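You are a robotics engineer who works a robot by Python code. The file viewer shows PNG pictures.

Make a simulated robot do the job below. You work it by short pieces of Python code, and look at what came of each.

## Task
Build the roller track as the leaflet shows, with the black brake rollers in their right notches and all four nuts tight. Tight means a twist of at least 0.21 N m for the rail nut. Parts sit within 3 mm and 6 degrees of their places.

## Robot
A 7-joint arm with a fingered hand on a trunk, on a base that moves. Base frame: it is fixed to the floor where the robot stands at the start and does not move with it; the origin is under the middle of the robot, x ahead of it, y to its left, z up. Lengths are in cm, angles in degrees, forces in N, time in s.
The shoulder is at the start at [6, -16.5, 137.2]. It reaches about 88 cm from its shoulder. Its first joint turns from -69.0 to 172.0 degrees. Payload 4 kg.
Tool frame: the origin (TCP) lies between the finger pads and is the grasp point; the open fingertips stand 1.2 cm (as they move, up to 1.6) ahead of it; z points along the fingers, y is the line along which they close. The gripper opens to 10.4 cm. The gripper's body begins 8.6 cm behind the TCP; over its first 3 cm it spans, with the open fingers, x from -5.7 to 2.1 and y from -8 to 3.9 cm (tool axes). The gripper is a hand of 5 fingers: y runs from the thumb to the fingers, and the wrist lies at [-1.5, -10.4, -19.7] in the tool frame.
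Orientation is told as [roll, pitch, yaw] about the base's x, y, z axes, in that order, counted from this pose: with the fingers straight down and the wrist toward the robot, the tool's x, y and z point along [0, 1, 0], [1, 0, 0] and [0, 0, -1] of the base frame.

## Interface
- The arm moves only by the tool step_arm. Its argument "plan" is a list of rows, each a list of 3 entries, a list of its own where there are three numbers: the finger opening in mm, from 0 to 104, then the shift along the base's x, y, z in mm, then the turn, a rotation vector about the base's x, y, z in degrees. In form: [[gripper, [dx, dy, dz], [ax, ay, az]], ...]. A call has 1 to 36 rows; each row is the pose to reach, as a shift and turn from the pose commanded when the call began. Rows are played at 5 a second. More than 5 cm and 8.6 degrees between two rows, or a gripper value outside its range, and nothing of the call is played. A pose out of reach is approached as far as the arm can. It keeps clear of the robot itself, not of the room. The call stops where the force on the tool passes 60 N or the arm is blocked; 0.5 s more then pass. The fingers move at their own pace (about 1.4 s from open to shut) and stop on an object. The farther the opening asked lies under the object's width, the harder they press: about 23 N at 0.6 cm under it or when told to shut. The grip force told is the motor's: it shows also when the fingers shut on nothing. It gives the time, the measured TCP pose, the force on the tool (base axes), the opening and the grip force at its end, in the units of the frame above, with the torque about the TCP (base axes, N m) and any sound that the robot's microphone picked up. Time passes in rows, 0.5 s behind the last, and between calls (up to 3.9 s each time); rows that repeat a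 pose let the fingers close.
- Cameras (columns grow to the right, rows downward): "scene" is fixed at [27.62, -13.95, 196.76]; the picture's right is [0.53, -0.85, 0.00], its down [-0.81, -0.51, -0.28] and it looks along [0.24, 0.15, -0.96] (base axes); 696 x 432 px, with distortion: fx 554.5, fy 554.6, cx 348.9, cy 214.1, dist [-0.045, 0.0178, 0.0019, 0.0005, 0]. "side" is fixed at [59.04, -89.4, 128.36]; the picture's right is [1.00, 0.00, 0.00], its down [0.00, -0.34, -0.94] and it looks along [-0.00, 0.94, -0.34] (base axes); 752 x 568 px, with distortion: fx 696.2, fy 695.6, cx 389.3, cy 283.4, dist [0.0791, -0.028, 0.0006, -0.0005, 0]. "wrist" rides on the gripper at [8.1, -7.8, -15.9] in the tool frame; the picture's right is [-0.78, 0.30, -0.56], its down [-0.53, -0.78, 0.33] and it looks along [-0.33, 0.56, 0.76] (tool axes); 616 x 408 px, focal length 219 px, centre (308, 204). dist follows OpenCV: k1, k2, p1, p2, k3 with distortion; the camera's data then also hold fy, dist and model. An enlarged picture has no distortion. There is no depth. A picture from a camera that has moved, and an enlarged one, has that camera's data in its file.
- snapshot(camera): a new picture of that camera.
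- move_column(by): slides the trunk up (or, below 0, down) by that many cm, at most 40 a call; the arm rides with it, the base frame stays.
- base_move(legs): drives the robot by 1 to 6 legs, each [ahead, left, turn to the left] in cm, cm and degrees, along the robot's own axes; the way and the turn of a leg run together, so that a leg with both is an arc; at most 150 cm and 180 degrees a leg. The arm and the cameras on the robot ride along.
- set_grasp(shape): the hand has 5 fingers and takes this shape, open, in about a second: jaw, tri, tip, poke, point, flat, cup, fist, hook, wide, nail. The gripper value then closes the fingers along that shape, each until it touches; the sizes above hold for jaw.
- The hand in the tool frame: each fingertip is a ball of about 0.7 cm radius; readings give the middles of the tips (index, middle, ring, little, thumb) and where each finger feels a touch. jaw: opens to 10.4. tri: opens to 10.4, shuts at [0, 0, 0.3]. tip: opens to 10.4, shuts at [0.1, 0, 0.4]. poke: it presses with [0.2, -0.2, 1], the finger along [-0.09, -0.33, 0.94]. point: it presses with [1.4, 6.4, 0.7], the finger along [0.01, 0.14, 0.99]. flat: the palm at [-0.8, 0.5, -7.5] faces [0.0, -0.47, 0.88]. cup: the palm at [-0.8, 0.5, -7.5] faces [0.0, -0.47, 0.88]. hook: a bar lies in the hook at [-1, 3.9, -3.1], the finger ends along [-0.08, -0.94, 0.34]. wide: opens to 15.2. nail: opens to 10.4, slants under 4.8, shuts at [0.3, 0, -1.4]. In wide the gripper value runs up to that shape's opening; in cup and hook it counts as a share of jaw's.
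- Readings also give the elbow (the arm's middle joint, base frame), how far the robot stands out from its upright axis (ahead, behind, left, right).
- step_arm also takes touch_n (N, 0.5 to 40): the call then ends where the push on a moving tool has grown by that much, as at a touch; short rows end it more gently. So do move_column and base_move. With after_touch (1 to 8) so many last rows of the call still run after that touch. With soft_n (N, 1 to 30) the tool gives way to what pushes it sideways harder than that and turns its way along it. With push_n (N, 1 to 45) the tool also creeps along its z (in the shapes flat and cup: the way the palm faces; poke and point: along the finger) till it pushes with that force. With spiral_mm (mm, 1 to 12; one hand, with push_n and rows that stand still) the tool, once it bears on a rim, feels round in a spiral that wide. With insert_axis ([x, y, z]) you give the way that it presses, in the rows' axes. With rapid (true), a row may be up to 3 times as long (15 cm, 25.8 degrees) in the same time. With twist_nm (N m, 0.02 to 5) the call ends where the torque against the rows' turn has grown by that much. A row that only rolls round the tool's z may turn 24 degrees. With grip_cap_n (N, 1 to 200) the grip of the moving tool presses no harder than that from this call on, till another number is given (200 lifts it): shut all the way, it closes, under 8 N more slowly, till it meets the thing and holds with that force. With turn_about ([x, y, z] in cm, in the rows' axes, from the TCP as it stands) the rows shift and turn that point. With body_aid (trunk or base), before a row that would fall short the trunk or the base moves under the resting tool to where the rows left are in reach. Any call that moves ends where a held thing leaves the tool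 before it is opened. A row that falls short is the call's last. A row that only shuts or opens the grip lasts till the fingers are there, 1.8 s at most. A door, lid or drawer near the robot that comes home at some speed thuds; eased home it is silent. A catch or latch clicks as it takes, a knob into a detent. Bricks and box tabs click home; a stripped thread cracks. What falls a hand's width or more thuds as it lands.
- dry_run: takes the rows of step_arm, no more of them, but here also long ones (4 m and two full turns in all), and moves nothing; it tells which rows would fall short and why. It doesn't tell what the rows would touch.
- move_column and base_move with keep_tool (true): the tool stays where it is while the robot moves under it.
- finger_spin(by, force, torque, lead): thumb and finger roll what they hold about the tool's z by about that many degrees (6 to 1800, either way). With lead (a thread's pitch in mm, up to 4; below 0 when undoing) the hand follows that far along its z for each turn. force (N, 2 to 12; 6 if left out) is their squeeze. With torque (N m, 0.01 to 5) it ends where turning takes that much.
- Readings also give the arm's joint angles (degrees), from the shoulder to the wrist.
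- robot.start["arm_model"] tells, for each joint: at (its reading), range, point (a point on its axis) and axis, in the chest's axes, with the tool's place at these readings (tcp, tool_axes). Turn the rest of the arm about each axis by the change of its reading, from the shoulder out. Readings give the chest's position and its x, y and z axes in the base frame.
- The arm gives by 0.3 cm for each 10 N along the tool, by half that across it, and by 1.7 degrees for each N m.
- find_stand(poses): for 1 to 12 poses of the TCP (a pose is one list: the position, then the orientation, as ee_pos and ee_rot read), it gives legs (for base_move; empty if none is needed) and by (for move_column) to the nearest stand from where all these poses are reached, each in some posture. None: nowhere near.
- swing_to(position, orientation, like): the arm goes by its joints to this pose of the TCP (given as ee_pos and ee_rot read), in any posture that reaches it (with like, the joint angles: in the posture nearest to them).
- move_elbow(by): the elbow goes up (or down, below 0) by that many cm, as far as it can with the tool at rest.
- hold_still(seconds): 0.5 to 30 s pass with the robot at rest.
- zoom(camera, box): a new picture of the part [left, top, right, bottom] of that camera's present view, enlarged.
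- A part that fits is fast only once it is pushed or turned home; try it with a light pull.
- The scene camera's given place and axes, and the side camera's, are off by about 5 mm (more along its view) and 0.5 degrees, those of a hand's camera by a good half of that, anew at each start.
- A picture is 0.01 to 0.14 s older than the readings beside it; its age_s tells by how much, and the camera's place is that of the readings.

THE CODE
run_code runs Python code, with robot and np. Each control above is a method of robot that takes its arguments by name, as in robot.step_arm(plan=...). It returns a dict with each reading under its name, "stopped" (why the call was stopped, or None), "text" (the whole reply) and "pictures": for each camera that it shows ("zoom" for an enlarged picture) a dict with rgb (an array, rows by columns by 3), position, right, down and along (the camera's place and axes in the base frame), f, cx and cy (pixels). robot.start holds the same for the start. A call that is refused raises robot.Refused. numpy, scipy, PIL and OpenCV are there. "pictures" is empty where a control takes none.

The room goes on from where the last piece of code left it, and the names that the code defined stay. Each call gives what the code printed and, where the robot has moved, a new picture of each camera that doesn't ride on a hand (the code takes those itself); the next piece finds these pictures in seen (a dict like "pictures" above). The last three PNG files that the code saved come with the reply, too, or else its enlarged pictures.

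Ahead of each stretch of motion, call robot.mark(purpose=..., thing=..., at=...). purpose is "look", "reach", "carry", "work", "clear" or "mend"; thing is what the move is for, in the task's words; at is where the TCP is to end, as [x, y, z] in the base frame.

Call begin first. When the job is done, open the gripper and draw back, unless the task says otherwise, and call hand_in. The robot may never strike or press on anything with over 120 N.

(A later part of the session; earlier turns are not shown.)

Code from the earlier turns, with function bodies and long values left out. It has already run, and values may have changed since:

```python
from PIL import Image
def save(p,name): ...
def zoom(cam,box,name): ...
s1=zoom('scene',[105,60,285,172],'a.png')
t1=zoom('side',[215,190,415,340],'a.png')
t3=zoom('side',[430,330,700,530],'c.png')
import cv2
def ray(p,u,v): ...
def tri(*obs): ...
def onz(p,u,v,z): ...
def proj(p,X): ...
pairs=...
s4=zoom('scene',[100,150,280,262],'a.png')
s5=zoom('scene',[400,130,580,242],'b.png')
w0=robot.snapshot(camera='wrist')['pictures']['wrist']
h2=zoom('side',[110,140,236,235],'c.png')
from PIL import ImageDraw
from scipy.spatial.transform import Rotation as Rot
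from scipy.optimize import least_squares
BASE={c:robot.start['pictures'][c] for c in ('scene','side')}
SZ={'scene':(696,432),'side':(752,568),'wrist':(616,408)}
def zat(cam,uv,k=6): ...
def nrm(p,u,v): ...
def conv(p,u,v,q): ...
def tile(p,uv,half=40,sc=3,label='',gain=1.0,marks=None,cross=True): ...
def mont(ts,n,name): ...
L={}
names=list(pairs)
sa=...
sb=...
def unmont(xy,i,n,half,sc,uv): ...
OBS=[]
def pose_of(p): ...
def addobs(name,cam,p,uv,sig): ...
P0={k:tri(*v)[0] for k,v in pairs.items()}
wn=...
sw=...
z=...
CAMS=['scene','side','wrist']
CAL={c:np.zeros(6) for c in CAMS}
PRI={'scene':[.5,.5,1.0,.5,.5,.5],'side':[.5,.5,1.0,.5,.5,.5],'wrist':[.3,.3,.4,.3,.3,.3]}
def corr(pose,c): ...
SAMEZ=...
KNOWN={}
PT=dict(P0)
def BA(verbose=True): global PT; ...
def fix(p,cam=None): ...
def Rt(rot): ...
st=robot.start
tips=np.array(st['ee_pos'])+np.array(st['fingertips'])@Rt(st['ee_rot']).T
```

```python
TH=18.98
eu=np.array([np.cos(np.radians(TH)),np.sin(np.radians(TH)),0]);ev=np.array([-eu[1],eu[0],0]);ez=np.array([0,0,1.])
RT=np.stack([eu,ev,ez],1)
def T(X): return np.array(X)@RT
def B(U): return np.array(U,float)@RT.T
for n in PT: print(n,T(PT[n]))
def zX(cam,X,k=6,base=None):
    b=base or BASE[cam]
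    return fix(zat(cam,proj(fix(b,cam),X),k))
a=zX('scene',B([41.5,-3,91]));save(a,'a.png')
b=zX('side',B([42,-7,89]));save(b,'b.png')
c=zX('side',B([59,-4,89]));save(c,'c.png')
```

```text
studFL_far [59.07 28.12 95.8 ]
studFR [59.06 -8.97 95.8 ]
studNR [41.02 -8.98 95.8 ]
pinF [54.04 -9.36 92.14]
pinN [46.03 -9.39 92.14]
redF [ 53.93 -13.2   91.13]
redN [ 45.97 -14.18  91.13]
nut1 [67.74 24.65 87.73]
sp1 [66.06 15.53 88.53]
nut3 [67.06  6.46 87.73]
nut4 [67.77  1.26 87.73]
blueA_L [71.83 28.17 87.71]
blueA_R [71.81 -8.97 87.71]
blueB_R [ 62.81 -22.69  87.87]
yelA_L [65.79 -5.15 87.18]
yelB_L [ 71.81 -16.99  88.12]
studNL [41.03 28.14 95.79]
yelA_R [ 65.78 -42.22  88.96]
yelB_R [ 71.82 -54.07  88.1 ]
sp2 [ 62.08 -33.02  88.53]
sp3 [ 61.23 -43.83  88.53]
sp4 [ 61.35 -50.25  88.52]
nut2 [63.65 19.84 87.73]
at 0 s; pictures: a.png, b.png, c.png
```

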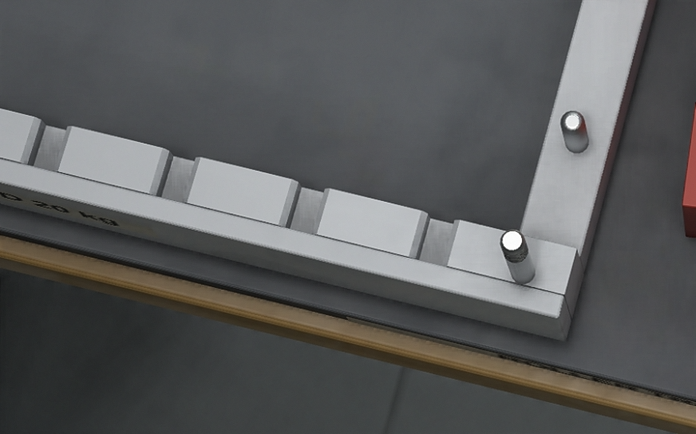

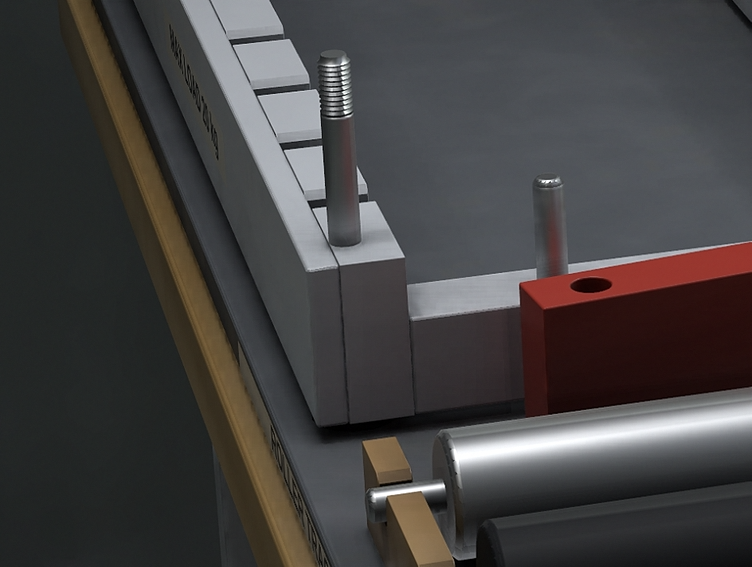

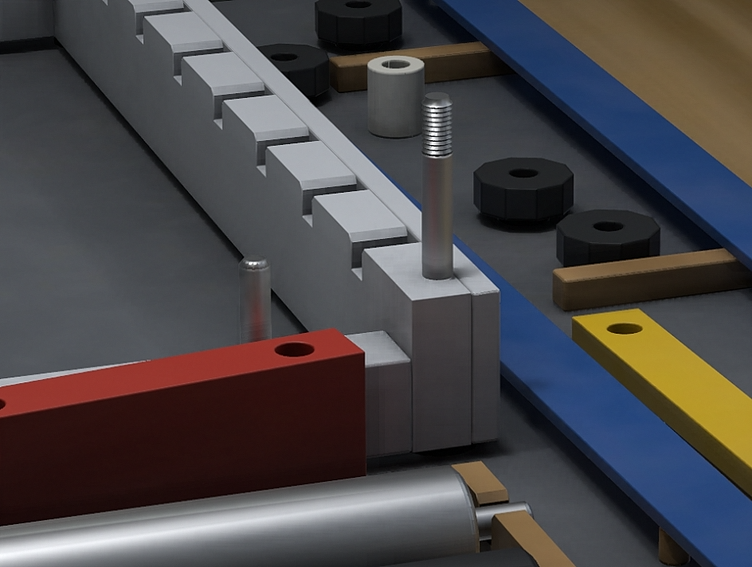

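```python
def onp(p,x,y,ax,val):
    o,d=ray(p,x,y);o=T(o);d=T(d);return o+d*(val-o[ax])/d[ax]
print('stud base',onp(b,344,241,1,-8.98),onp(c,438,273,1,-8.97))
print('outer corner',T(tri((a,560,315),(b,306,270))[0]),'inner',T(tri((a,577,248),(b,405,258))[0]))
zt=onp(b,344,241,1,-8.98)[2]
print('seam',onp(b,339,265,2,zt))
ve=onp(b,306,270,2,zt)[1]
print('bottom',onp(b,317,426,1,ve),'endbar top',onp(b,412,316,1,ve), 'far',onp(c,412,297,2,zt),onp(c,499,291,2,zt),onp(c,471,294,2,zt))
print('sp1 bottom front',onp(c,395,137,1,15.53-0.9),'sp dia',onp(c,367,66,1,15.53),onp(c,424,66,1,15.53))
print('nut3',onp(c,473,177,1,6.46),onp(c,574,177,1,6.46),onp(c,523,224,1,6.46-1.5))
print('stud dia',onp(b,324,130,1,-8.98),onp(b,355,130,1,-8.98),'thread end',onp(b,337,114,1,-8.98))
print('pin dia',onp(b,534,220,1,-9.39),onp(b,565,220,1,-9.39))
for x,y in[(455,222),(448,266),(421,211),(408,257),(428,214),(325,188),(316,234),(292,179),(195,157),(186,204),(163,148),(67,127),(58,173),(34,116)]: print(onp(a,x,y,2,zt))
print('notch floor',onp(c,351,268,0,58.05),onp(c,303,216,0,58.05))
print('red',onp(c,364,352,2,91.13),onp(c,336,329,2,91.13),onp(b,520,283,2,91.13),onp(b,545,309,2,91.13))
v=onp(c,364,352,2,91.13)[1];print(onp(c,366,474,1,v))
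r1=zX('scene',B([42,-24,89]));save(r1,'a.png')
r2=zX('scene',B([58,-24,89]));save(r2,'b.png')
r3=zX('side',B([42,-40,89]),4);save(r3,'c.png')
```

```text
stud base [40.99 -8.98 90.94] [59.1  -8.97 90.97]
outer corner [ 39.87 -10.51  90.93] inner [ 42.22 -10.48  90.9 ]
seam [ 40.61 -10.5   90.94]
bottom [ 39.81 -10.55  86.84] endbar top [ 42.28 -10.55  89.4 ] far [ 57.94 -10.3   90.94] [ 60.17 -10.63  90.94] [ 59.43 -10.6   90.94]
sp1 bottom front [65.72 14.63 86.39] sp dia [65.1  15.53 88.55] [67.01 15.53 88.35]
nut3 [65.47  6.46 87.77] [68.69  6.46 87.4 ] [66.52  4.96 86.67]
stud dia [40.68 -8.98 93.87] [41.43 -8.98 93.77] thread end [41.02 -8.98 94.24]
pin dia [45.63 -9.39 91.04] [46.41 -9.39 90.94]
[42.1  -6.39 90.94]
[40.63 -6.56 90.94]
[42.19 -5.21 90.94]
[40.61 -5.21 90.94]
[42.15 -5.46 90.94]
[42.18 -1.95 90.94]
[40.63 -2.09 90.94]
[42.21 -0.82 90.94]
[42.16  2.48 90.94]
[40.57  2.31 90.94]
[42.2   3.59 90.94]
[42.13  6.86 90.94]
[40.57  6.69 90.94]
[42.23  8.03 90.94]
notch floor [58.05 -4.85 89.79] [58.05 -0.51 89.79]
red [ 55.48 -13.97  91.13] [ 55.3  -12.27  91.13] [ 44.39 -13.52  91.13] [ 44.61 -15.28  91.13]
[ 55.5  -13.97  87.89]
at 0 s; pictures: a.png, b.png, c.png
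```

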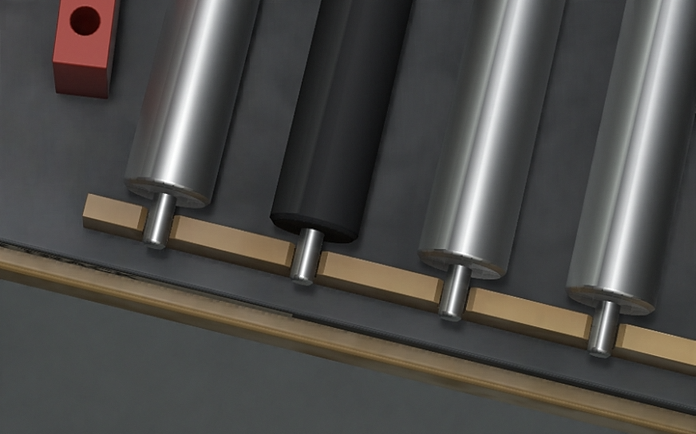

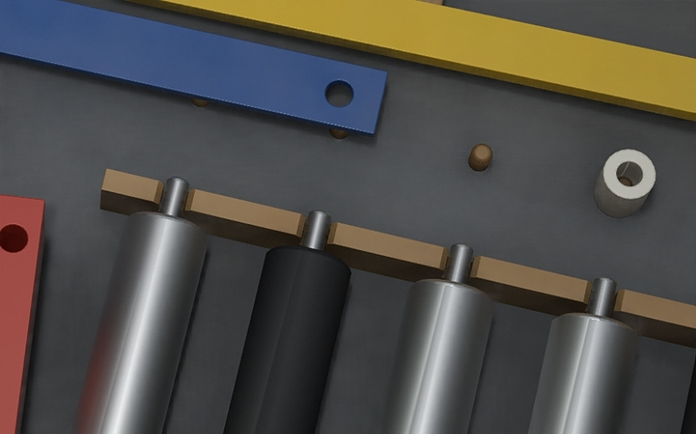

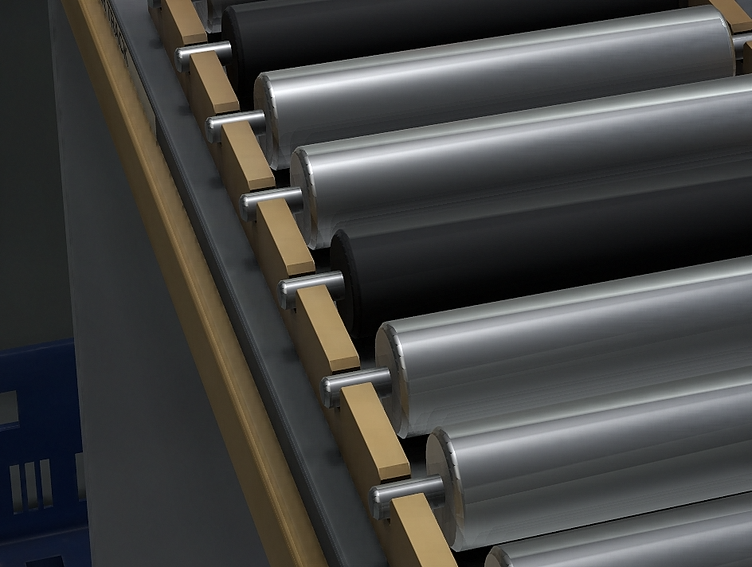

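```python
def ortho(cam,z,u0,u1,v0,v1,s,k=4,grid=True):
    # picture: up = +u, right = -v
    uu,vv=np.meshgrid(np.arange(u1,u0,-1/s),np.arange(v1,v0,-1/s),indexing='ij')
    X=B(np.stack([uu,vv,np.full_like(uu,z)],-1).reshape(-1,3))
    out=np.zeros(uu.shape+(3,),np.uint8);done=np.zeros(uu.shape,bool)
    for it in range(30):
        if done.all():break
        idx=np.argwhere(~done)[0];i=min(idx[0]+int(4*s*4/k),uu.shape[0]-1);j=min(idx[1]+int(8*s*4/k),uu.shape[1]-1)
        p=zX(cam,B([uu[i,j],vv[i,j],z]),k)
        Y=X-p['position'];w=Y@p['along']
        mx=(p['cx']+p['f']*(Y@p['right'])/w).reshape(uu.shape).astype(np.float32);my=(p['cy']+p['f']*(Y@p['down'])/w).reshape(uu.shape).astype(np.float32)
        H,W=p['rgb'].shape[:2];ok=(mx>1)&(mx<W-2)&(my>1)&(my<H-2)&~done
        out[ok]=cv2.remap(p['rgb'],mx,my,cv2.INTER_LINEAR)[ok];done|=ok;done[tuple(idx)]=True
    im=Image.fromarray((255*(out/255.)**0.8).astype(np.uint8));d=ImageDraw.Draw(im)
    if grid:
        for u in range(int(np.ceil(u0)),int(u1)+1):
            for v in range(int(np.ceil(v0)),int(v1)+1):
                x,y=(v1-v)*s,(u1-u)*s
                if u%5==0 and v%5==0: d.line([x-2,y,x+2,y],fill=(0,255,0));d.line([x,y-2,x,y+2],fill=(0,255,0))
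            if u%5==0:d.text((1,(u1-u)*s-5),str(u),fill=(0,255,0))
        for v in range(int(np.ceil(v0)),int(v1)+1):
            if v%5==0:d.text(((v1-v)*s-6,1),str(v),fill=(0,255,0))
    return im
ortho('scene',87.5,54,77,-28,32,22).save('a.png')
ortho('scene',88.5,37,77,-59,-9,22).save('b.png')
bl=zX('scene',B([62.8,14.4,87]));save(bl,'c.png')
```

```text
at 0 s; pictures: a.png, b.png, c.png
```

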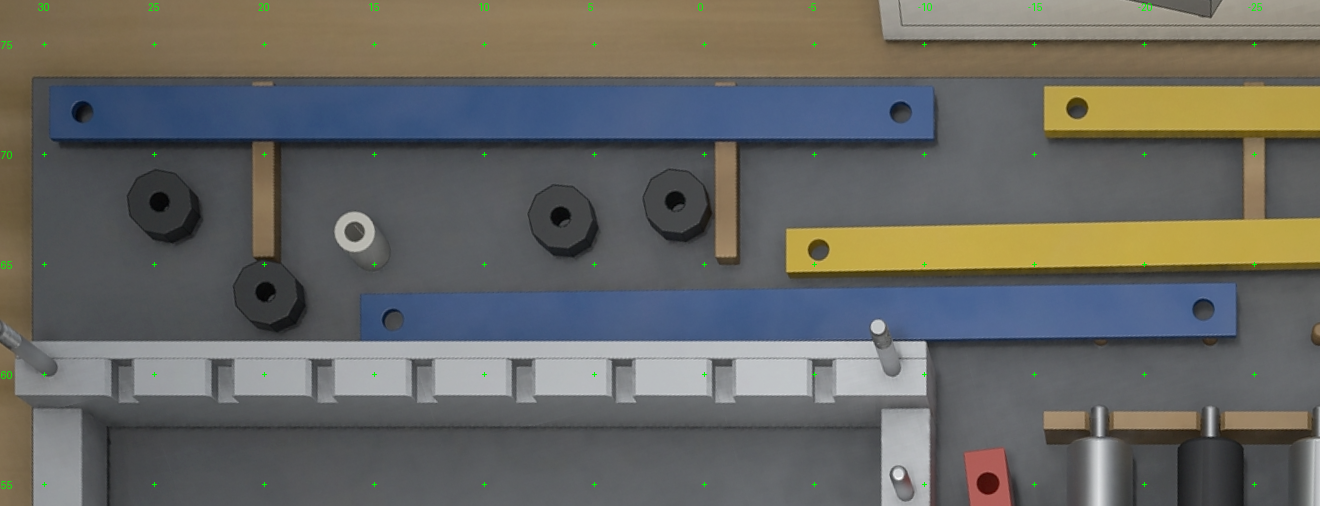

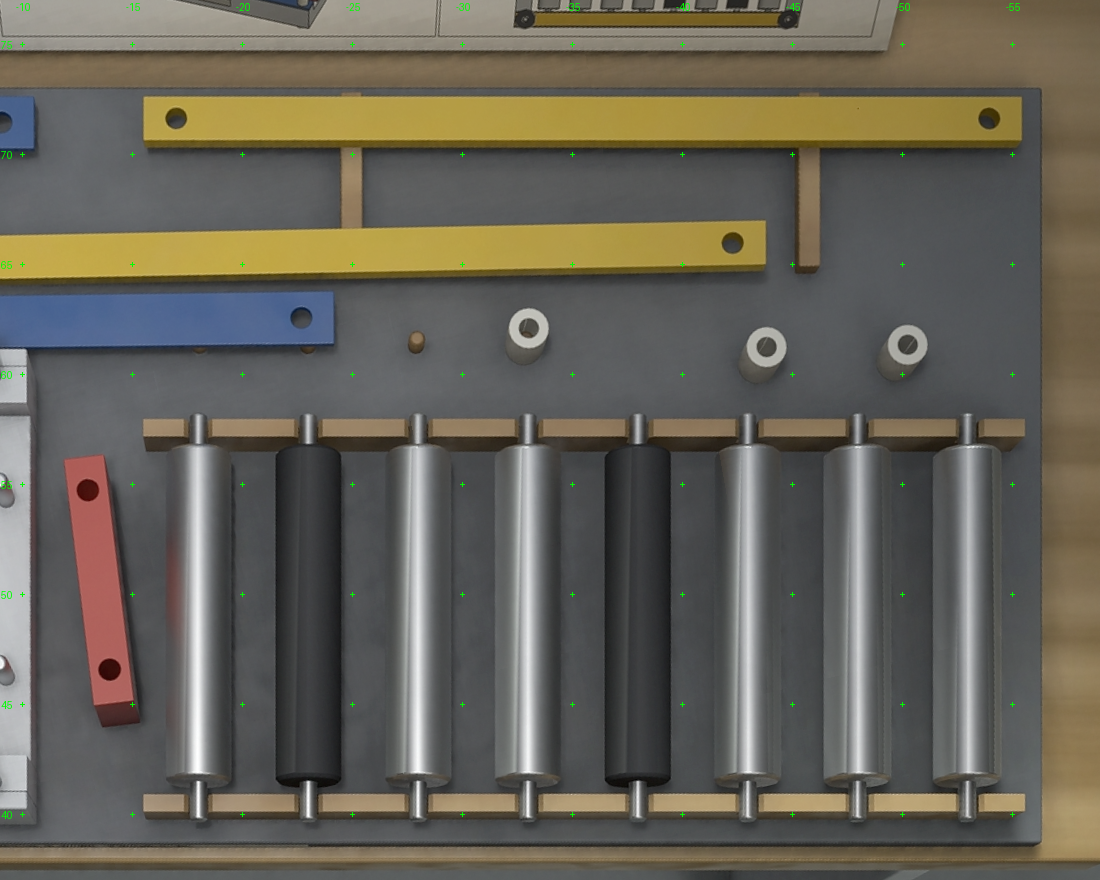

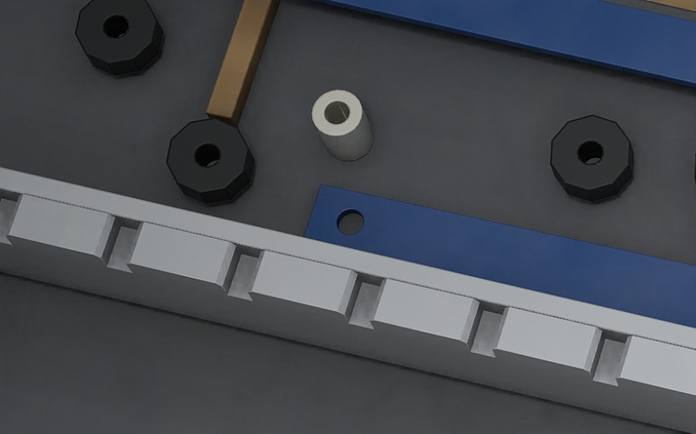

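```python
AM=robot.start['arm_model']
Aq=np.array(AM['at']);Ap=np.array(AM['point']);Aa=np.array(AM['axis']);Aa/=np.linalg.norm(Aa,axis=1)[:,None];Ar=np.array(AM['range'])
R0=np.array(AM['tool_axes']).T;p0=np.array(AM['tcp'])
def rod(a,t):
    K=np.array([[0,-a[2],a[1]],[a[2],0,-a[0]],[-a[1],a[0],0]]);return np.eye(3)+np.sin(t)*K+(1-np.cos(t))*K@K
def FK(q):
    R=np.eye(3);t=np.zeros(3);pts=[]
    for i in range(7):
        pts.append(R@Ap[i]+t)
        Ri=rod(Aa[i],np.radians(q[i]-Aq[i]));t=t+R@(Ap[i]-Ri@Ap[i]);R=R@Ri
    return R@p0+t,R@R0,np.array(pts)
def IK(p,R,q0,w=0.003):
    mid=Ar.mean(1);hw=(Ar[:,1]-Ar[:,0])/2
    def f(q):
        a,b,_=FK(q);return np.concatenate([a-p,30*Rot.from_matrix(b@R.T).as_rotvec(),0.1*((q-mid)/hw)**3,w*0.1*(q-q0)])
    S=least_squares(f,np.clip(q0,Ar[:,0]+.1,Ar[:,1]-.1),bounds=(Ar[:,0],Ar[:,1]));return S.x,np.linalg.norm(S.fun[:6])
def RZ(a): return Rot.from_euler('z',a,degrees=True).as_matrix()
RB=np.array([[0,1,0],[1,0,0],[0,0,-1.]]).T
def ORI(yawT,tilt=0,roll=0):
    # yaw relative to the table; tilt>0 lifts the thumb side; roll>0 lifts the index side
    return RZ(TH+yawT)@Rot.from_euler('y',tilt,degrees=True).as_matrix()@Rot.from_euler('x',roll,degrees=True).as_matrix()@RB
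def test(bu,bv,hd,cz,poses):
    c=B([bu,bv,cz]);Rc=RZ(TH+hd);q=Aq.copy()
    for n,U,R in poses:
        q,e=IK(Rc.T@(B(U)-c),Rc.T@R,q);el=T(c+Rc@FK(q)[2][3])
        print('%-8s'%n,'err %.2f'%e,q.round(0),'elbow',el.round(0))
PS=[('red',[50,-13.7,90],ORI(97)),('r1',[49,-18,89],ORI(90)),('r5',[49,-38,89],ORI(90)),('r8',[49,-53,89],ORI(90)),('r8up',[49,-53,99],ORI(90)),('n1',[50,-6,91],ORI(90,15)),('n8',[50,25,91],ORI(90)),
('blueA',[71.8,9.6,87.5],ORI(0)),('yelB',[71.8,-35.5,87.5],ORI(0)),('near',[41,9.6,96],ORI(0)),('NL',[41,28,96],ORI(0)),('FL',[59,28,96],ORI(0)),('NR',[41,-9,96],ORI(0)),('nut1',[67.7,24.6,87],ORI(0)),('sp4',[61.3,-50,88],ORI(0))]
for s in [(7,-4,0,132),(7,0,10,132),(8,4,10,137)]:
    print(s);test(*s,PS)
print(np.linalg.norm(Ap[3]-Ap[1]),np.linalg.norm(Ap[5]-Ap[3]))
print(robot.find_stand(poses=[[list(map(float,B(U))),list(map(float,Rot.from_matrix(R@RB.T).as_euler('xyz',degrees=True)))] for n,U,R in PS[:7]]))
```

```text
(7, -4, 0, 132)
red      err 0.00 [ 35.  46. -53.  99.  86. -68. -62.] elbow [ 28. -44. 112.]
r1       err 0.00 [ 32.  54. -54. 101.  89. -60. -62.] elbow [ 25. -47. 115.]
r5       err 0.00 [ 21.  65. -37.  82. 107. -73. -94.] elbow [ 20. -51. 118.]
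r8       err 0.00 [  33.   63.  -41.   49.  110.  -88. -118.] elbow [ 23. -50. 119.]
r8up     err 0.00 [  41.   74.  -48.   62.  118.  -91. -109.] elbow [ 21. -53. 125.]
n1       err 0.00 [ 52.  36. -76. 103.  69. -68. -28.] elbow [ 36. -39. 115.]
n8       err 0.00 [ 55.  -5. -82.  70.  67. -53. -21.] elbow [ 41. -16. 113.]
blueA    err 0.00 [ 58.  -4. -79.  50.  23. -60.  66.] elbow [ 42. -16. 114.]
yelB     err 0.00 [ 46.  47. -59.  68.  49. -41.  25.] elbow [ 31. -44. 116.]
near     err 0.00 [  70.    3. -107.  118.   31. -103.  117.] elbow [ 45. -20. 120.]
NL       err 0.37 [  47.  -23.  -90.   82.   11. -104.   93.] elbow [ 35.  -5. 111.]
FL       err 0.79 [ 65. -23. -90.  55.  29. -79.  84.] elbow [ 41.  -5. 119.]
NR       err 0.00 [ 40.  43. -83. 141.   8. -98.  86.] elbow [ 30. -42. 112.]
nut1     err 2.59 [ 60. -23. -90.  34.  26. -57.  77.] elbow [ 39.  -5. 117.]
sp4      err 0.00 [ 35.  69. -59.  75.  72. -29.   8.] elbow [ 22. -52. 121.]
(7, 0, 10, 132)
red      err 0.00 [ 15.  59. -34. 103.  91. -66. -68.] elbow [ 27. -42. 115.]
r1       err 0.00 [  7.  66. -30. 104.  96. -58. -69.] elbow [ 24. -45. 118.]
r5       err 0.00 [ -13.   68.   -1.   79.  109.  -76. -101.] elbow [ 20. -46. 119.]
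r8       err 0.00 [  16.   67.  -20.   37.  109.  -94. -128.] elbow [ 27. -45. 119.]
r8up     err 0.00 [   0.   80.  -10.   53.  121.  -94. -119.] elbow [ 23. -48. 126.]
n1       err 0.00 [ 38.  52. -59. 111.  69. -69. -32.] elbow [ 34. -38. 115.]
n8       err 0.00 [ 50.  13. -74.  85.  61. -56. -16.] elbow [ 42. -16. 111.]
blueA    err 0.00 [ 51.  15. -68.  68.  18. -66.  66.] elbow [ 43. -18. 112.]
yelB     err 0.00 [ 35.  61. -51.  70.  58. -35.  22.] elbow [ 32. -42. 118.]
near     err 0.00 [  69.   19. -108.  129.   29. -105.  122.] elbow [ 47. -19. 120.]
NL       err 0.00 [  70.  -11. -104.   96.   38. -101.  119.] elbow [ 45.  -2. 120.]
FL       err 0.00 [ 69.  -4. -91.  73.  32. -84.  92.] elbow [ 46.  -5. 120.]
NR       err 1.67 [ 42.  62. -88. 144.   8. -88.  96.] elbow [ 32. -42. 119.]
nut1     err 0.00 [ 58.  -7. -81.  48.  21. -66.  77.] elbow [ 43.  -4. 114.]
sp4      err 0.00 [ -6.  54.  13.  71.  65. -48. -18.] elbow [ 20. -43. 112.]
(8, 4, 10, 137)
red      err 0.00 [  6.  57. -27.  96.  91. -66. -79.] elbow [ 25. -38. 118.]
r1       err 0.00 [ -2.  62. -23.  96.  97. -59. -81.] elbow [ 23. -40. 120.]
r5       err 0.00 [  -7.   64.   -6.   65.  107.  -78. -112.] elbow [ 22. -41. 122.]
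r8       err 1.78 [  35.   58.  -20.    7.   89.  -96. -147.] elbow [ 34. -37. 123.]
r8up     err 0.00 [  25.   72.  -29.   30.  111. -100. -133.] elbow [ 29. -42. 127.]
n1       err 0.00 [ 28.  55. -55. 107.  68. -63. -40.] elbow [ 32. -36. 119.]
n8       err 0.00 [ 41.  17. -70.  87.  58. -54. -23.] elbow [ 40. -15. 113.]
blueA    err 0.00 [ 42.  17. -61.  68.  12. -61.  62.] elbow [ 41. -16. 113.]
yelB     err 0.00 [ 26.  55. -38.  58.  63. -32.   3.] elbow [ 32. -36. 119.]
near     err 0.00 [-12.   7. -41. 129. -31. -90.  44.] elbow [ 12. -15. 103.]
NL       err 0.00 [  10.  -11.  -61.  100.  -32. -100.   63.] elbow [ 22.  -2. 105.]
FL       err 0.00 [ 52.   1. -79.  78.  14. -87.  84.] elbow [ 43.  -5. 116.]
NR       err 0.00 [  6.  68. -61. 142.  -4. -77.  89.] elbow [ 25. -41. 123.]
nut1     err 0.00 [ 50.  -2. -75.  52.  12. -63.  76.] elbow [ 42.  -4. 115.]
sp4      err 0.00 [  1.  50.  15.  55.  70. -46. -36.] elbow [ 23. -37. 115.]
34.057794996153234 32.06827404148842
Traceback (most recent call last):
  File "code14", line 32, in <module>
    print(robot.find_stand(poses=[[list(map(float,B(U))),list(map(float,Rot.from_matrix(R@RB.T).as_euler('xyz',degrees=True)))] for n,U,R in PS[:7]]))
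          ~~~~~~~~~~~~~~~~^^^^^^^^^^^^^^^^^^^^^^^^^^^^^^^^^^^^^^^^^^^^^^^^^^^^^^^^^^^^^^^^^^^^^^^^^^^^^^^^^^^^^^^^^^^^^^^^^^^^^^^^^^^^^^^^^^^^^^^^^^^
Refused: a pose must be a list of 6 entries
at 0 s; pictures: none, as the robot has not moved
```

```python
from scipy.spatial.transform import Slerp
LAST=robot.start
def Rm(r=None): return Rt((r or LAST)['ee_rot'])
def Pm(r=None): return np.array((r or LAST)['ee_pos'],float)
def rep(r,extra=False):
    global LAST
    LAST=r
    e=Rot.from_matrix(RZ(-TH)@Rm(r)@RB.T).as_euler('xyz',degrees=True)
    print('t=%.1f'%r['clock'],'T',T(Pm(r)),'rpyT',e.round(1),'F',T(r['wrist_force']).round(1),'M',T(r['moment']),'open',r['opening'],'grip',r['finger_force'],'stop:',r['stopped'])
    ks=[k for k in r if k not in robot.start and k not in('pictures','text')]
    if ks: print({k:r[k] for k in ks})
    if extra: print(r['text'])
    return r
GRIP=104.
def mkplan(wps,vmax=4.2,acc=1.2,rad=3.0,amax=7.5,tail=0,start=None):
    """wps: (U in table frame, R, grip mm[, speed cm per row]); corners are rounded; eased ends."""
    p_s,R_s=(Pm(),Rm()) if start is None else start
    P=[p_s]+[B(w[0]) for w in wps];Rs=[R_s];G=[GRIP]
    for w in wps: Rs.append(Rs[-1] if w[1] is None else w[1]);G.append(G[-1] if w[2] is None else w[2])
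    V=[(w[3] if len(w)>3 else vmax) for w in wps]
    rots=Rot.from_matrix(np.array(Rs))
    Ls=[max(np.linalg.norm(P[i+1]-P[i]),np.degrees((rots[i+1]*rots[i].inv()).magnitude())*vmax/amax,1e-3) for i in range(len(wps))]
    S=np.r_[0,np.cumsum(Ls)];P=np.array(P);sl=Slerp(S,rots)
    def pos(s):
        for i in range(1,len(wps)):
            r=min(rad,Ls[i-1]/2,Ls[i]/2)
            if abs(s-S[i])<r:
                t=(s-S[i]+r)/(2*r);a=P[i]+(P[i-1]-P[i])*r/Ls[i-1];b=P[i]+(P[i+1]-P[i])*r/Ls[i]
                return (1-t)**2*a+2*t*(1-t)*P[i]+t*t*b
        return np.array([np.interp(s,S,P[:,k]) for k in range(3)])
    ss=np.linspace(0,S[-1],600);ds=ss[1]
    v=np.array([V[min(np.searchsorted(S,s,'right')-1,len(V)-1)] for s in ss],float);v[0]=v[-1]=min(0.15,v.min())
    for i in range(1,600): v[i]=min(v[i],np.sqrt(v[i-1]**2+2*acc*ds))
    for i in range(598,-1,-1): v[i]=min(v[i],np.sqrt(v[i+1]**2+2*acc*ds))
    t=np.r_[0,np.cumsum(2*ds/(v[1:]+v[:-1]))];n=max(1,int(np.ceil(t[-1])))
    rows=[]
    for k in range(1,n+1):
        s=min(np.interp(k*t[-1]/n,t,ss),S[-1])
        rows.append([float(np.interp(s,S,G)),[float(x) for x in (pos(s)-p_s)*10],[float(x) for x in np.degrees((sl(s)*rots[0].inv()).as_rotvec())]])
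    rows+= [rows[-1]]*tail
    return rows
def go(wps,vmax=4.2,acc=1.2,rad=3.0,amax=7.5,tail=0,extra=False,**kw):
    global GRIP
    rows=mkplan(wps,vmax,acc,rad,amax,tail)
    assert len(rows)<=36,len(rows)
    r=robot.step_arm(plan=rows,**kw);GRIP=rows[-1][0]
    return rep(r,extra)
def dry(wps,**kw):
    rows=mkplan(wps,**kw);print(len(rows),robot.dry_run(plan=rows)['text'])
def mark(p,thing,U): robot.mark(purpose=p,thing=thing,at=[round(float(x),1) for x in B(U)])
mark('reach','red end stop',[49.95,-13.69,90.6])
rep(robot.base_move(legs=[[7.4,0.1,27]]),True)
dry([([38,12,103],ORI(30),34),([49.95,-13.69,100],ORI(97),34),([49.95,-13.69,94],None,34)])
```

```text
t=1.9 T [25.74 24.54 97.99] rpyT [-0.1  0.1  8.7] F [ 0.6  0.1 -0.2] M [-0.05 -0.02 -0.01] open 10.38 grip 0.1 stop: None
clock: 1.9
ee_pos: [16.36, 31.58, 97.99]
ee_rot: [-0.1, 0.1, 27.7]
wrist_force: [0.5, 0.3, -0.2]
moment: [-0.04, -0.03, -0.01]
opening: 10.38
finger_force: 0.1
shape: jaw
fingertips: [[0.59, 5.8, 0.3], [-1.09, 5.83, 0.49], [-2.77, 6.01, 0.03], [-4.31, 5.66, -1.85], [0.03, -5.94, 0.19]]
joint angles: [14.1, -10.0, -88.7, 107.6, -25.6, -114.7, 77.3]
elbow: [23.38, 0.63, 105.23]
trunk travel left (down, up): [-86.7, 4.3]
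robot x, y, heading: [6.8, 1.96, 27.6]
stands out: [29.7, 24.0, 25.2, 24.0]
chest position: [6.93, 1.85, 137.22]
chest axes: [[0.8865, 0.4628, -0.0004], [-0.4628, 0.8865, 0.0001], [0.0004, 0.0001, 1.0]]
18 every row is in reach
fingertips at the last pose, as now bent (base frame): [[48.6, 8.3, 93.8], [50.0, 9.2, 93.7], [51.6, 9.9, 94.1], [53.0, 10.4, 96.0], [54.2, -1.9, 93.9]]
at 2 s; pictures: scene, side
```

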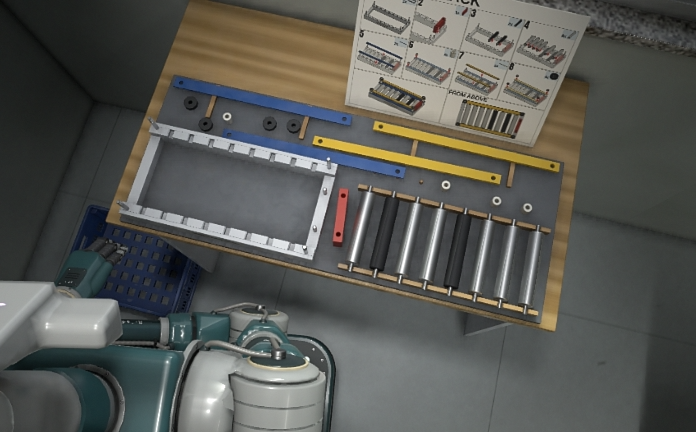

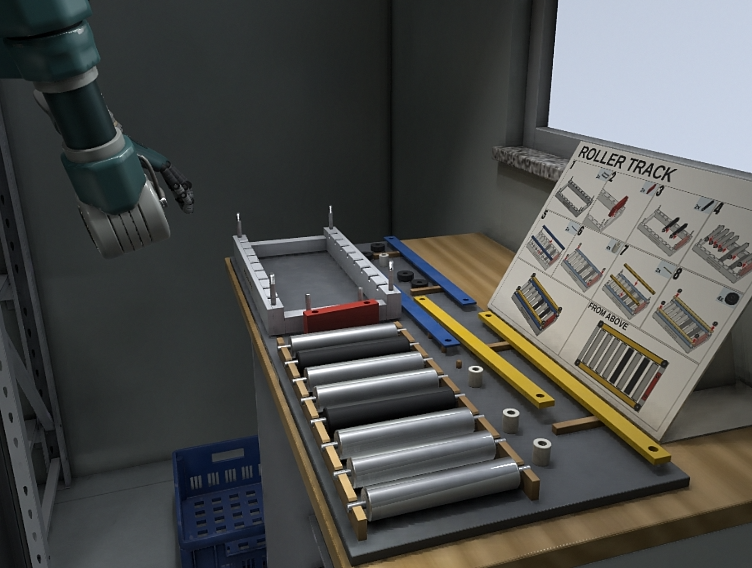

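```python
go([([33,17,101],ORI(12),50),([43,7,101],ORI(20),32)],extra=True)
RA=LAST
w1=robot.snapshot(camera='wrist')['pictures']['wrist'];w1['cam']='wrist'
Image.fromarray(w1['rgb']).resize((1232,816),Image.LANCZOS).save('a.png')
def tipsB(r=None):
    r=r or LAST;return Pm(r)+np.array(r['fingertips'])@Rm(r).T
hp=zX('side',Pm()+[0,0,4],5)
im=Image.fromarray((255*(hp['rgb']/255.)**0.6).astype(np.uint8));d=ImageDraw.Draw(im)
for X in tipsB():
    x,y=proj(hp,X);rr=0.7*hp['f']/((X-hp['position'])@hp['along']);d.ellipse([x-rr,y-rr,x+rr,y+rr],outline=(0,255,0))
im.save('b.png')
```

```text
t=4.9 T [ 42.81   7.09 100.95] rpyT [ 0.3  0.1 19.7] F [-0.3  0.1  0. ] M [ 0.01 -0.01  0.02] open 3.1 grip 0.0 stop: None
{"joints allow a turn about the tool's z of": [50.0, -260.0]}
clock: 4.9
ee_pos: [38.18, 20.63, 100.95]
ee_rot: [0.3, 0.1, 38.7]
wrist_force: [-0.3, 0.0, 0.0]
moment: [0.01, -0.01, 0.02]
opening: 3.1
finger_force: 0.0
shape: jaw
fingertips: [[0.59, 2.28, 0.44], [-1.09, 2.29, 0.37], [-2.67, 2.42, -0.01], [-4.17, 2.6, -1.19], [-0.01, -2.32, 0.24]]
joint angles: [23.1, 26.6, -62.9, 132.5, 2.4, -96.7, 57.5]
elbow: [37.9, -15.78, 109.48]
joints allow a turn about the tool's z of: [50.0, -260.0]
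trunk travel left (down, up): [-86.7, 4.3]
robot x, y, heading: [6.81, 1.96, 27.6]
stands out: [42.7, 24.0, 24.0, 37.6]
chest position: [7.28, 1.8, 137.33]
chest axes: [[0.8863, 0.463, -0.0015], [-0.463, 0.8863, 0.0017], [0.0021, -0.0008, 1.0]]
at 5 s; pictures: scene, side, a.png, b.png
```

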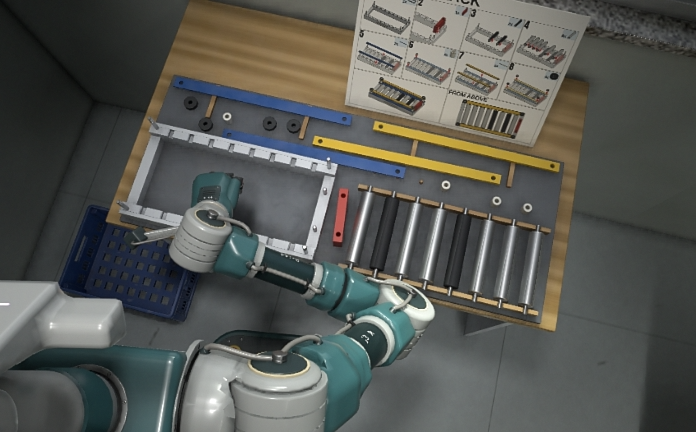

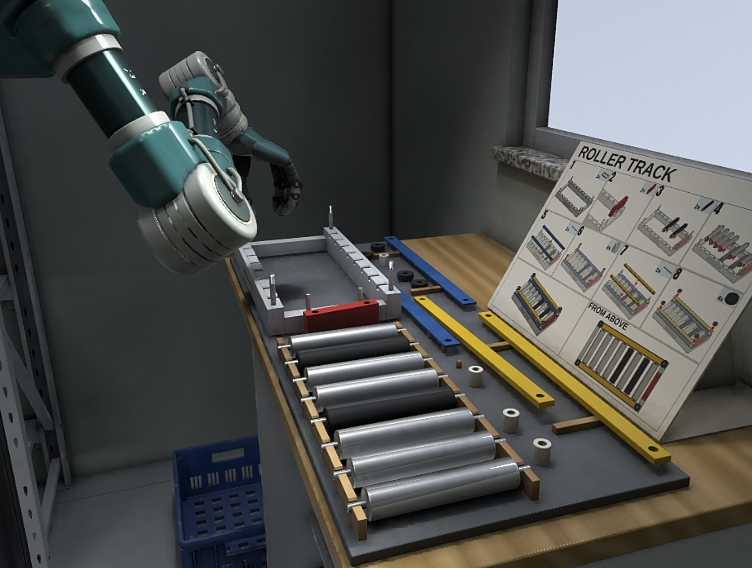

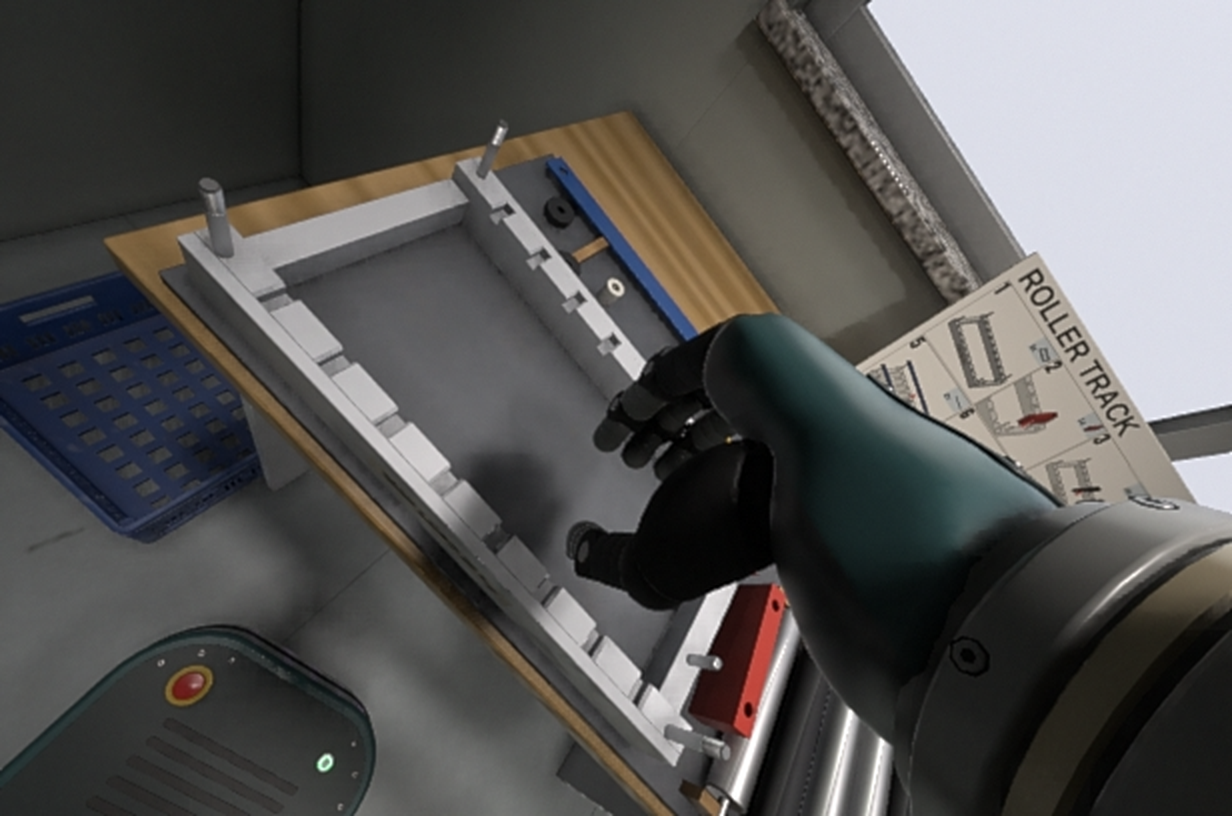

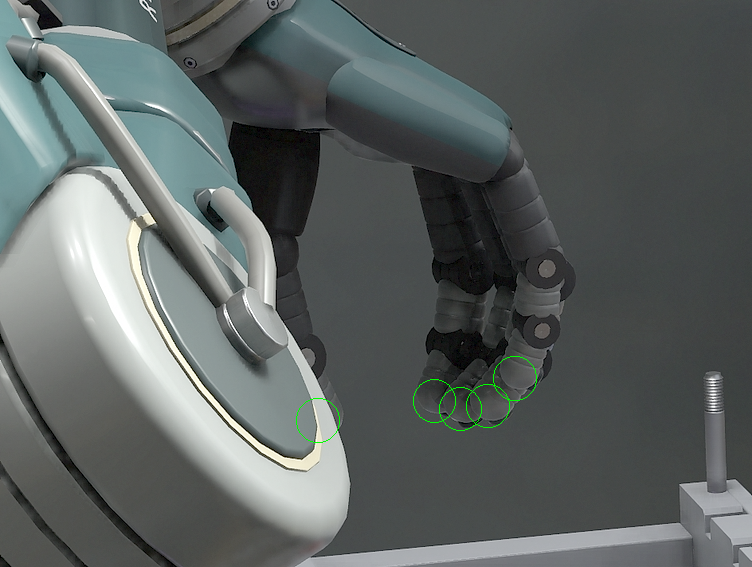

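```python
def wtiles(ns,w,name='a.png',half=48,sc=2,n=5):
    out=[]
    for k in ns:
        z=zat('wrist',proj(fix(w,'wrist'),PT[k]));out.append((k,z,proj(fix(z),PT[k])))
    mont([tile(z,uv,half,sc,k,1.3) for k,z,uv in out],n,name)
    return out,half,sc,n
def wadd(wt,picks,sig=0.8):
    out,half,sc,n=wt
    for i,((k,z,uv),xy) in enumerate(zip(out,picks)):
        if xy is not None: addobs(k,'wrist',z,unmont(xy,i,n,half,sc,uv),sig)
wt=wtiles(['studNL','studFL_far','nut1','sp1','blueA_L','pinN','studNR','redF','redN'],w1)
```

```text
at 5 s; pictures: a.png
```

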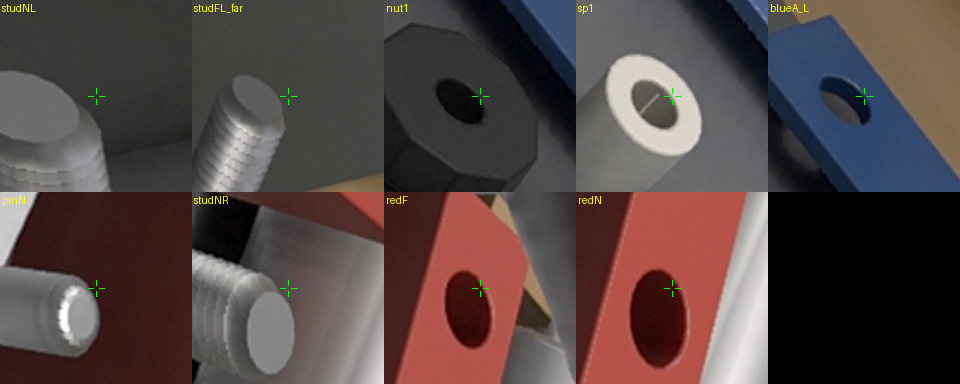

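```python
wadd(wt,[(28,106),(253,95),(461,101),(654,104),(846,100),(81,316),(270,333),(470,310),(659,318)])
S=BA()
for n in ['studNL','studFL_far','studNR','studFR','pinN','pinF','redN','redF']: print(n,T(PT[n]))
print(w1['position'],wt[0][0][1]['position'],wt[0][-1][1]['position'],w1['along'],wt[0][-1][1]['along'])
hp2=zX('side',Pm()+[0,0,4],5)
print(proj(hp,tipsB()),proj(hp2,tipsB()))
```

```text
rms 0.3952082614172962
scene [-0.    0.19  0.55 -0.71 -0.04 -0.58] [0.29 0.21 0.5  0.09 0.09 0.16]
side [-0.23 -0.29  0.51  0.15 -0.22  0.09] [0.37 0.33 0.58 0.04 0.15 0.08]
wrist [ 0.4   0.21  0.33 -0.3  -0.22  0.13] [0.19 0.14 0.25 0.11 0.06 0.12]
sd first point [0.07 0.06 0.32]
studNL [40.78 27.62 96.03]
studFL_far [58.64 27.67 96.03]
studNR [40.8  -9.16 96.03]
studFR [58.66 -9.12 96.04]
pinN [45.77 -9.54 92.41]
pinF [53.7  -9.51 92.41]
redN [ 45.71 -14.29  91.41]
redF [ 53.59 -13.32  91.42]
[ 27.12  22.02 116.93] [ 27.12  22.02 116.93] [ 27.12  22.02 116.93] [ 0.64  0.09 -0.76] [ 0.64  0.09 -0.76]
[[434.56 400.93]
 [460.43 408.79]
 [488.03 406.33]
 [515.11 378.73]
 [317.96 420.41]] [[436.68 403.49]
 [462.73 411.43]
 [490.55 408.99]
 [517.87 381.25]
 [319.42 423.02]]
at 5 s; pictures: 122_zoom.png
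```

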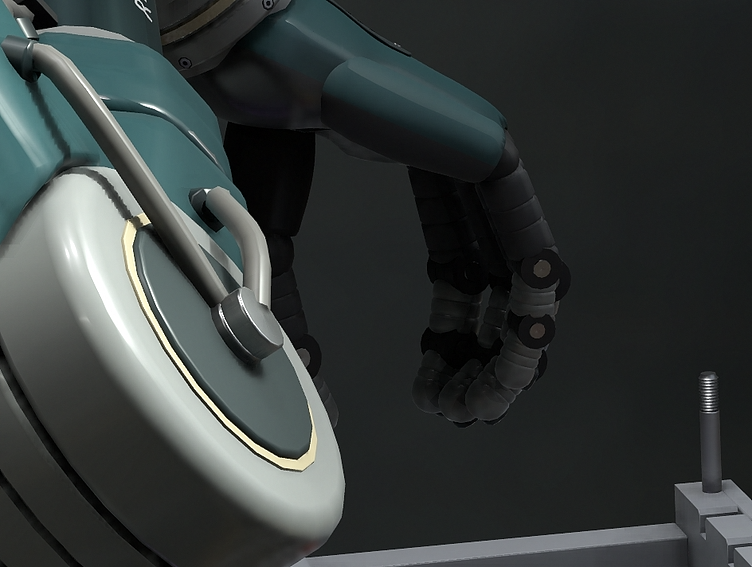

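```python
def circ(p,X,r=0.7,n=40):
    c=proj(p,X);d=X-p['position'];dn=d/np.linalg.norm(d);e1=np.cross(dn,[0.1,0.2,1]);e1/=np.linalg.norm(e1);e2=np.cross(dn,e1)
    t=np.linspace(0,2*np.pi,n,endpoint=False);return proj(p,X+r*(np.outer(np.cos(t),e1)+np.outer(np.sin(t),e2)))
tp=tipsB();ts=[];TO=[]
for cam,i in(('wrist',0),('wrist',1),('wrist',4),('side',0),('side',2),('side',3)):
    b=w1 if cam=='wrist' else BASE[cam]
    z=zat(cam,proj(fix(b,cam),tp[i]));f=fix(z);uv=proj(f,tp[i]);TO.append((cam,i,z,uv))
    ts.append(tile(z,uv,64,3,cam+str(i),2.2,marks=circ(f,tp[i],n=80)))
mont(ts,3,'a.png')
t0=np.array(st['ee_pos'])+np.array(st['fingertips'])@Rt(st['ee_rot']).T
f=fix(h2,'side')
mont([tile(h2,proj(f,t0[i]),64,3,str(i),2.0,marks=circ(f,t0[i],n=80)) for i in(4,2,3)],3,'b.png')
```

```text
at 5 s; pictures: a.png, b.png
```

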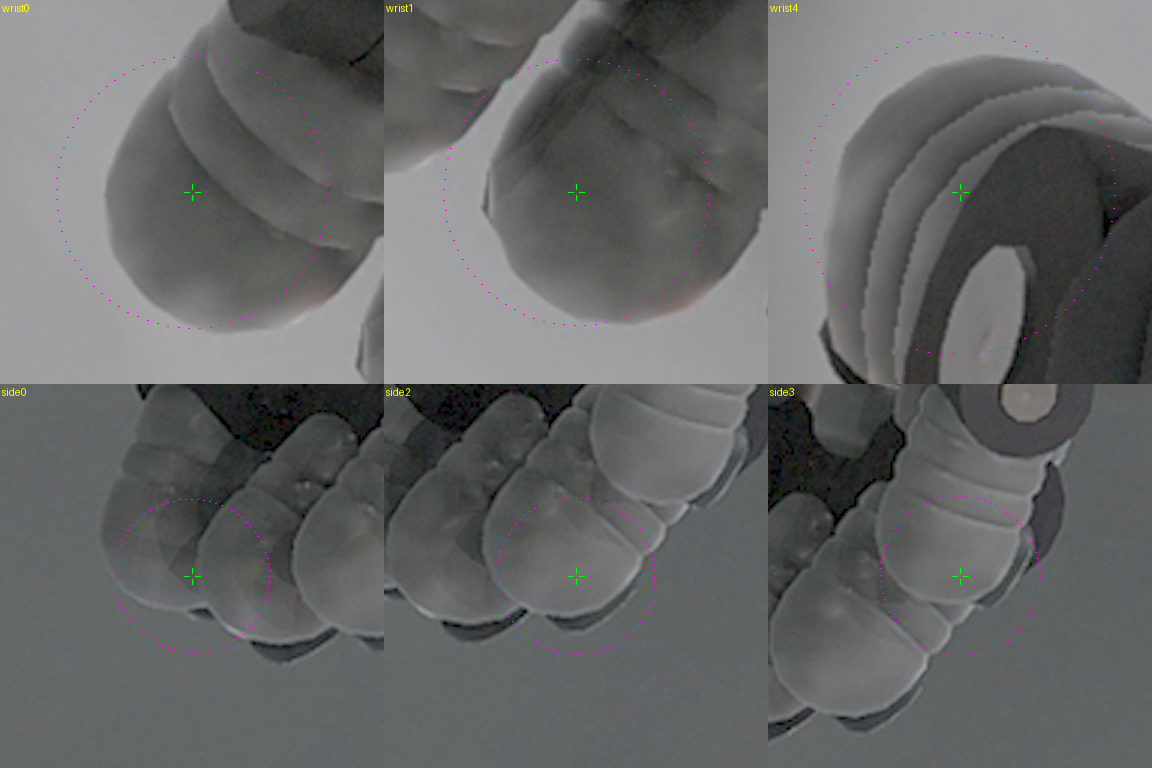

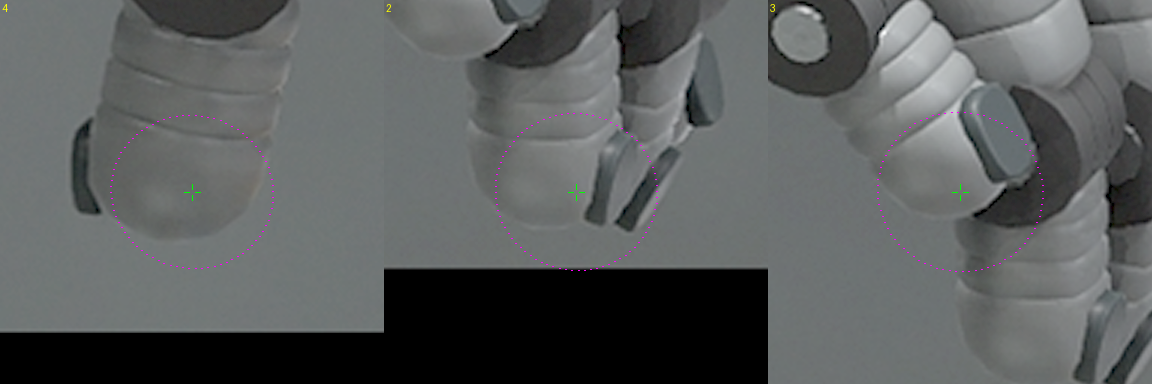

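```python
pk=[(241,196),(621,192),(990,218),(179,533),(563,536),(955,526)]
for j,((cam,i,z,uv),xy) in enumerate(zip(TO,pk)):
    n='tipA%d'%i;PT[n]=tp[i].copy();KNOWN[n]=(tp[i].copy(),0.07);addobs(n,cam,z,unmont(xy,j,3,64,3,uv),2.0)
for j,(i,xy) in enumerate(zip((4,2,3),[(176,155),(548,150),(945,142)])):
    n='tip0%d'%i;PT[n]=t0[i].copy();KNOWN[n]=(t0[i].copy(),0.1);addobs(n,'side',h2,unmont(xy,j,3,64,3,proj(f,t0[i])),2.0)
DIST=[('studNL','studNR',37.0,.06),('studFL_far','studFR',37.0,.06),('studNR','studFR',18.0,.03),('studNL','studFL_far',18.0,.03),('pinN','pinF',8.0,.03)]
VN={}
def BA(verbose=True):
    global PT
    ns=list(PT);ix={n:i for i,n in enumerate(ns)}
    keys=sorted({tuple(o[2][0].round(2)) for o in OBS if o[1]=='wrist'});kx={k:i for i,k in enumerate(keys)}
    x0=np.concatenate([CAL[c] for c in CAMS]+[PT[n] for n in ns]+[np.zeros(6*len(keys))]);nv=18+3*len(ns)
    oi=np.array([ix[o[0]] for o in OBS]);ci=np.array([CAMS.index(o[1]) for o in OBS]);vi=np.array([kx[tuple(o[2][0].round(2))] if o[1]=='wrist' else len(keys) for o in OBS])
    O=np.array([o[2][0] for o in OBS]);RR=np.array([o[2][1] for o in OBS]);XY=np.array([o[3] for o in OBS]);SG=np.array([o[4] for o in OBS])
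    def res(x):
        C=x[:18].reshape(3,6);P=x[18:nv].reshape(-1,3);V=np.vstack([x[nv:].reshape(-1,6),np.zeros(6)])
        c=C[ci]+V[vi];dR=Rot.from_rotvec(np.radians(c[:,3:])).as_matrix()
        o=O+np.einsum('nij,nj->ni',RR,c[:,:3]);q=np.einsum('nji,nj->ni',RR@dR,P[oi]-o)
        r=list(((q[:,:2]/q[:,2:]-XY)/SG[:,None]).ravel())
        for i,cn in enumerate(CAMS): r+=list(C[i]/PRI[cn])
        r+=list((V[:-1]/[.06,.06,.06,.1,.1,.1]).ravel())
        for g in SAMEZ:
            z=np.array([P[ix[n]][2] for n in g]); r+=list((z-z.mean())/0.02)
        for n,(X,s) in KNOWN.items(): r+=list((P[ix[n]]-X)/s)
        for a,b,l,s in DIST: r.append((np.linalg.norm(P[ix[a]]-P[ix[b]])-l)/s)
        return np.array(r)
    S=least_squares(res,x0,loss='soft_l1',f_scale=2)
    for i,c in enumerate(CAMS): CAL[c]=S.x[6*i:6*i+6]
    PT={n:S.x[18+3*i:21+3*i] for i,n in enumerate(ns)}
    r=res(S.x);sd=np.sqrt(np.diag(np.linalg.inv(S.jac.T@S.jac)))
    if verbose:
        print('rms',np.sqrt(np.mean(r[:2*len(OBS)]**2)),'cost',S.cost)
        for i,c in enumerate(CAMS): print(c,CAL[c],sd[6*i:6*i+6])
        for i,o in enumerate(OBS):
            if np.abs(r[2*i:2*i+2]).max()>2.5: print('big',o[0],o[1],r[2*i:2*i+2])
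        print('views',S.x[nv:].reshape(-1,6));print('sd first point',sd[18:21])
        print({n:(PT[n]-X).round(2).tolist() for n,(X,s) in KNOWN.items()})
        for n in ['studNL','studFL_far','studNR','studFR','pinN','pinF','redN','redF']: print(n,T(PT[n]))
    return S
S=BA()
```

```text
rms 0.3741271137732567 cost 19.288451932633627
scene [ 0.03  0.28  0.4  -0.65 -0.   -0.57] [0.17 0.19 0.12 0.1  0.09 0.15]
side [-0.06  0.11 -0.02  0.13 -0.19  0.1 ] [0.3  0.07 0.17 0.04 0.15 0.08]
wrist [ 0.13  0.24  0.56 -0.28 -0.21  0.13] [0.07 0.07 0.07 0.13 0.1  0.13]
views [[-0.04  0.03 -0.04 -0.03 -0.03 -0.02]
 [ 0.05 -0.02  0.06 -0.    0.01  0.04]]
sd first point [0.08 0.06 0.05]
{'tipA0': [0.03, -0.03, 0.02], 'tipA1': [0.02, 0.01, 0.01], 'tipA4': [-0.05, -0.01, -0.03], 'tipA2': [0.02, -0.0, -0.02], 'tipA3': [0.07, 0.02, 0.03], 'tip04': [-0.07, -0.04, -0.03], 'tip02': [-0.12, -0.03, -0.01], 'tip03': [-0.03, 0.0, 0.04]}
studNL [40.89 27.81 95.57]
studFL_far [58.88 27.87 95.57]
studNR [40.9  -9.18 95.57]
studFR [58.89 -9.15 95.58]
pinN [45.91 -9.57 91.93]
pinF [53.9  -9.54 91.93]
redN [ 45.85 -14.35  90.92]
redF [ 53.78 -13.38  90.93]
at 5 s; pictures: none, as the robot has not moved
```

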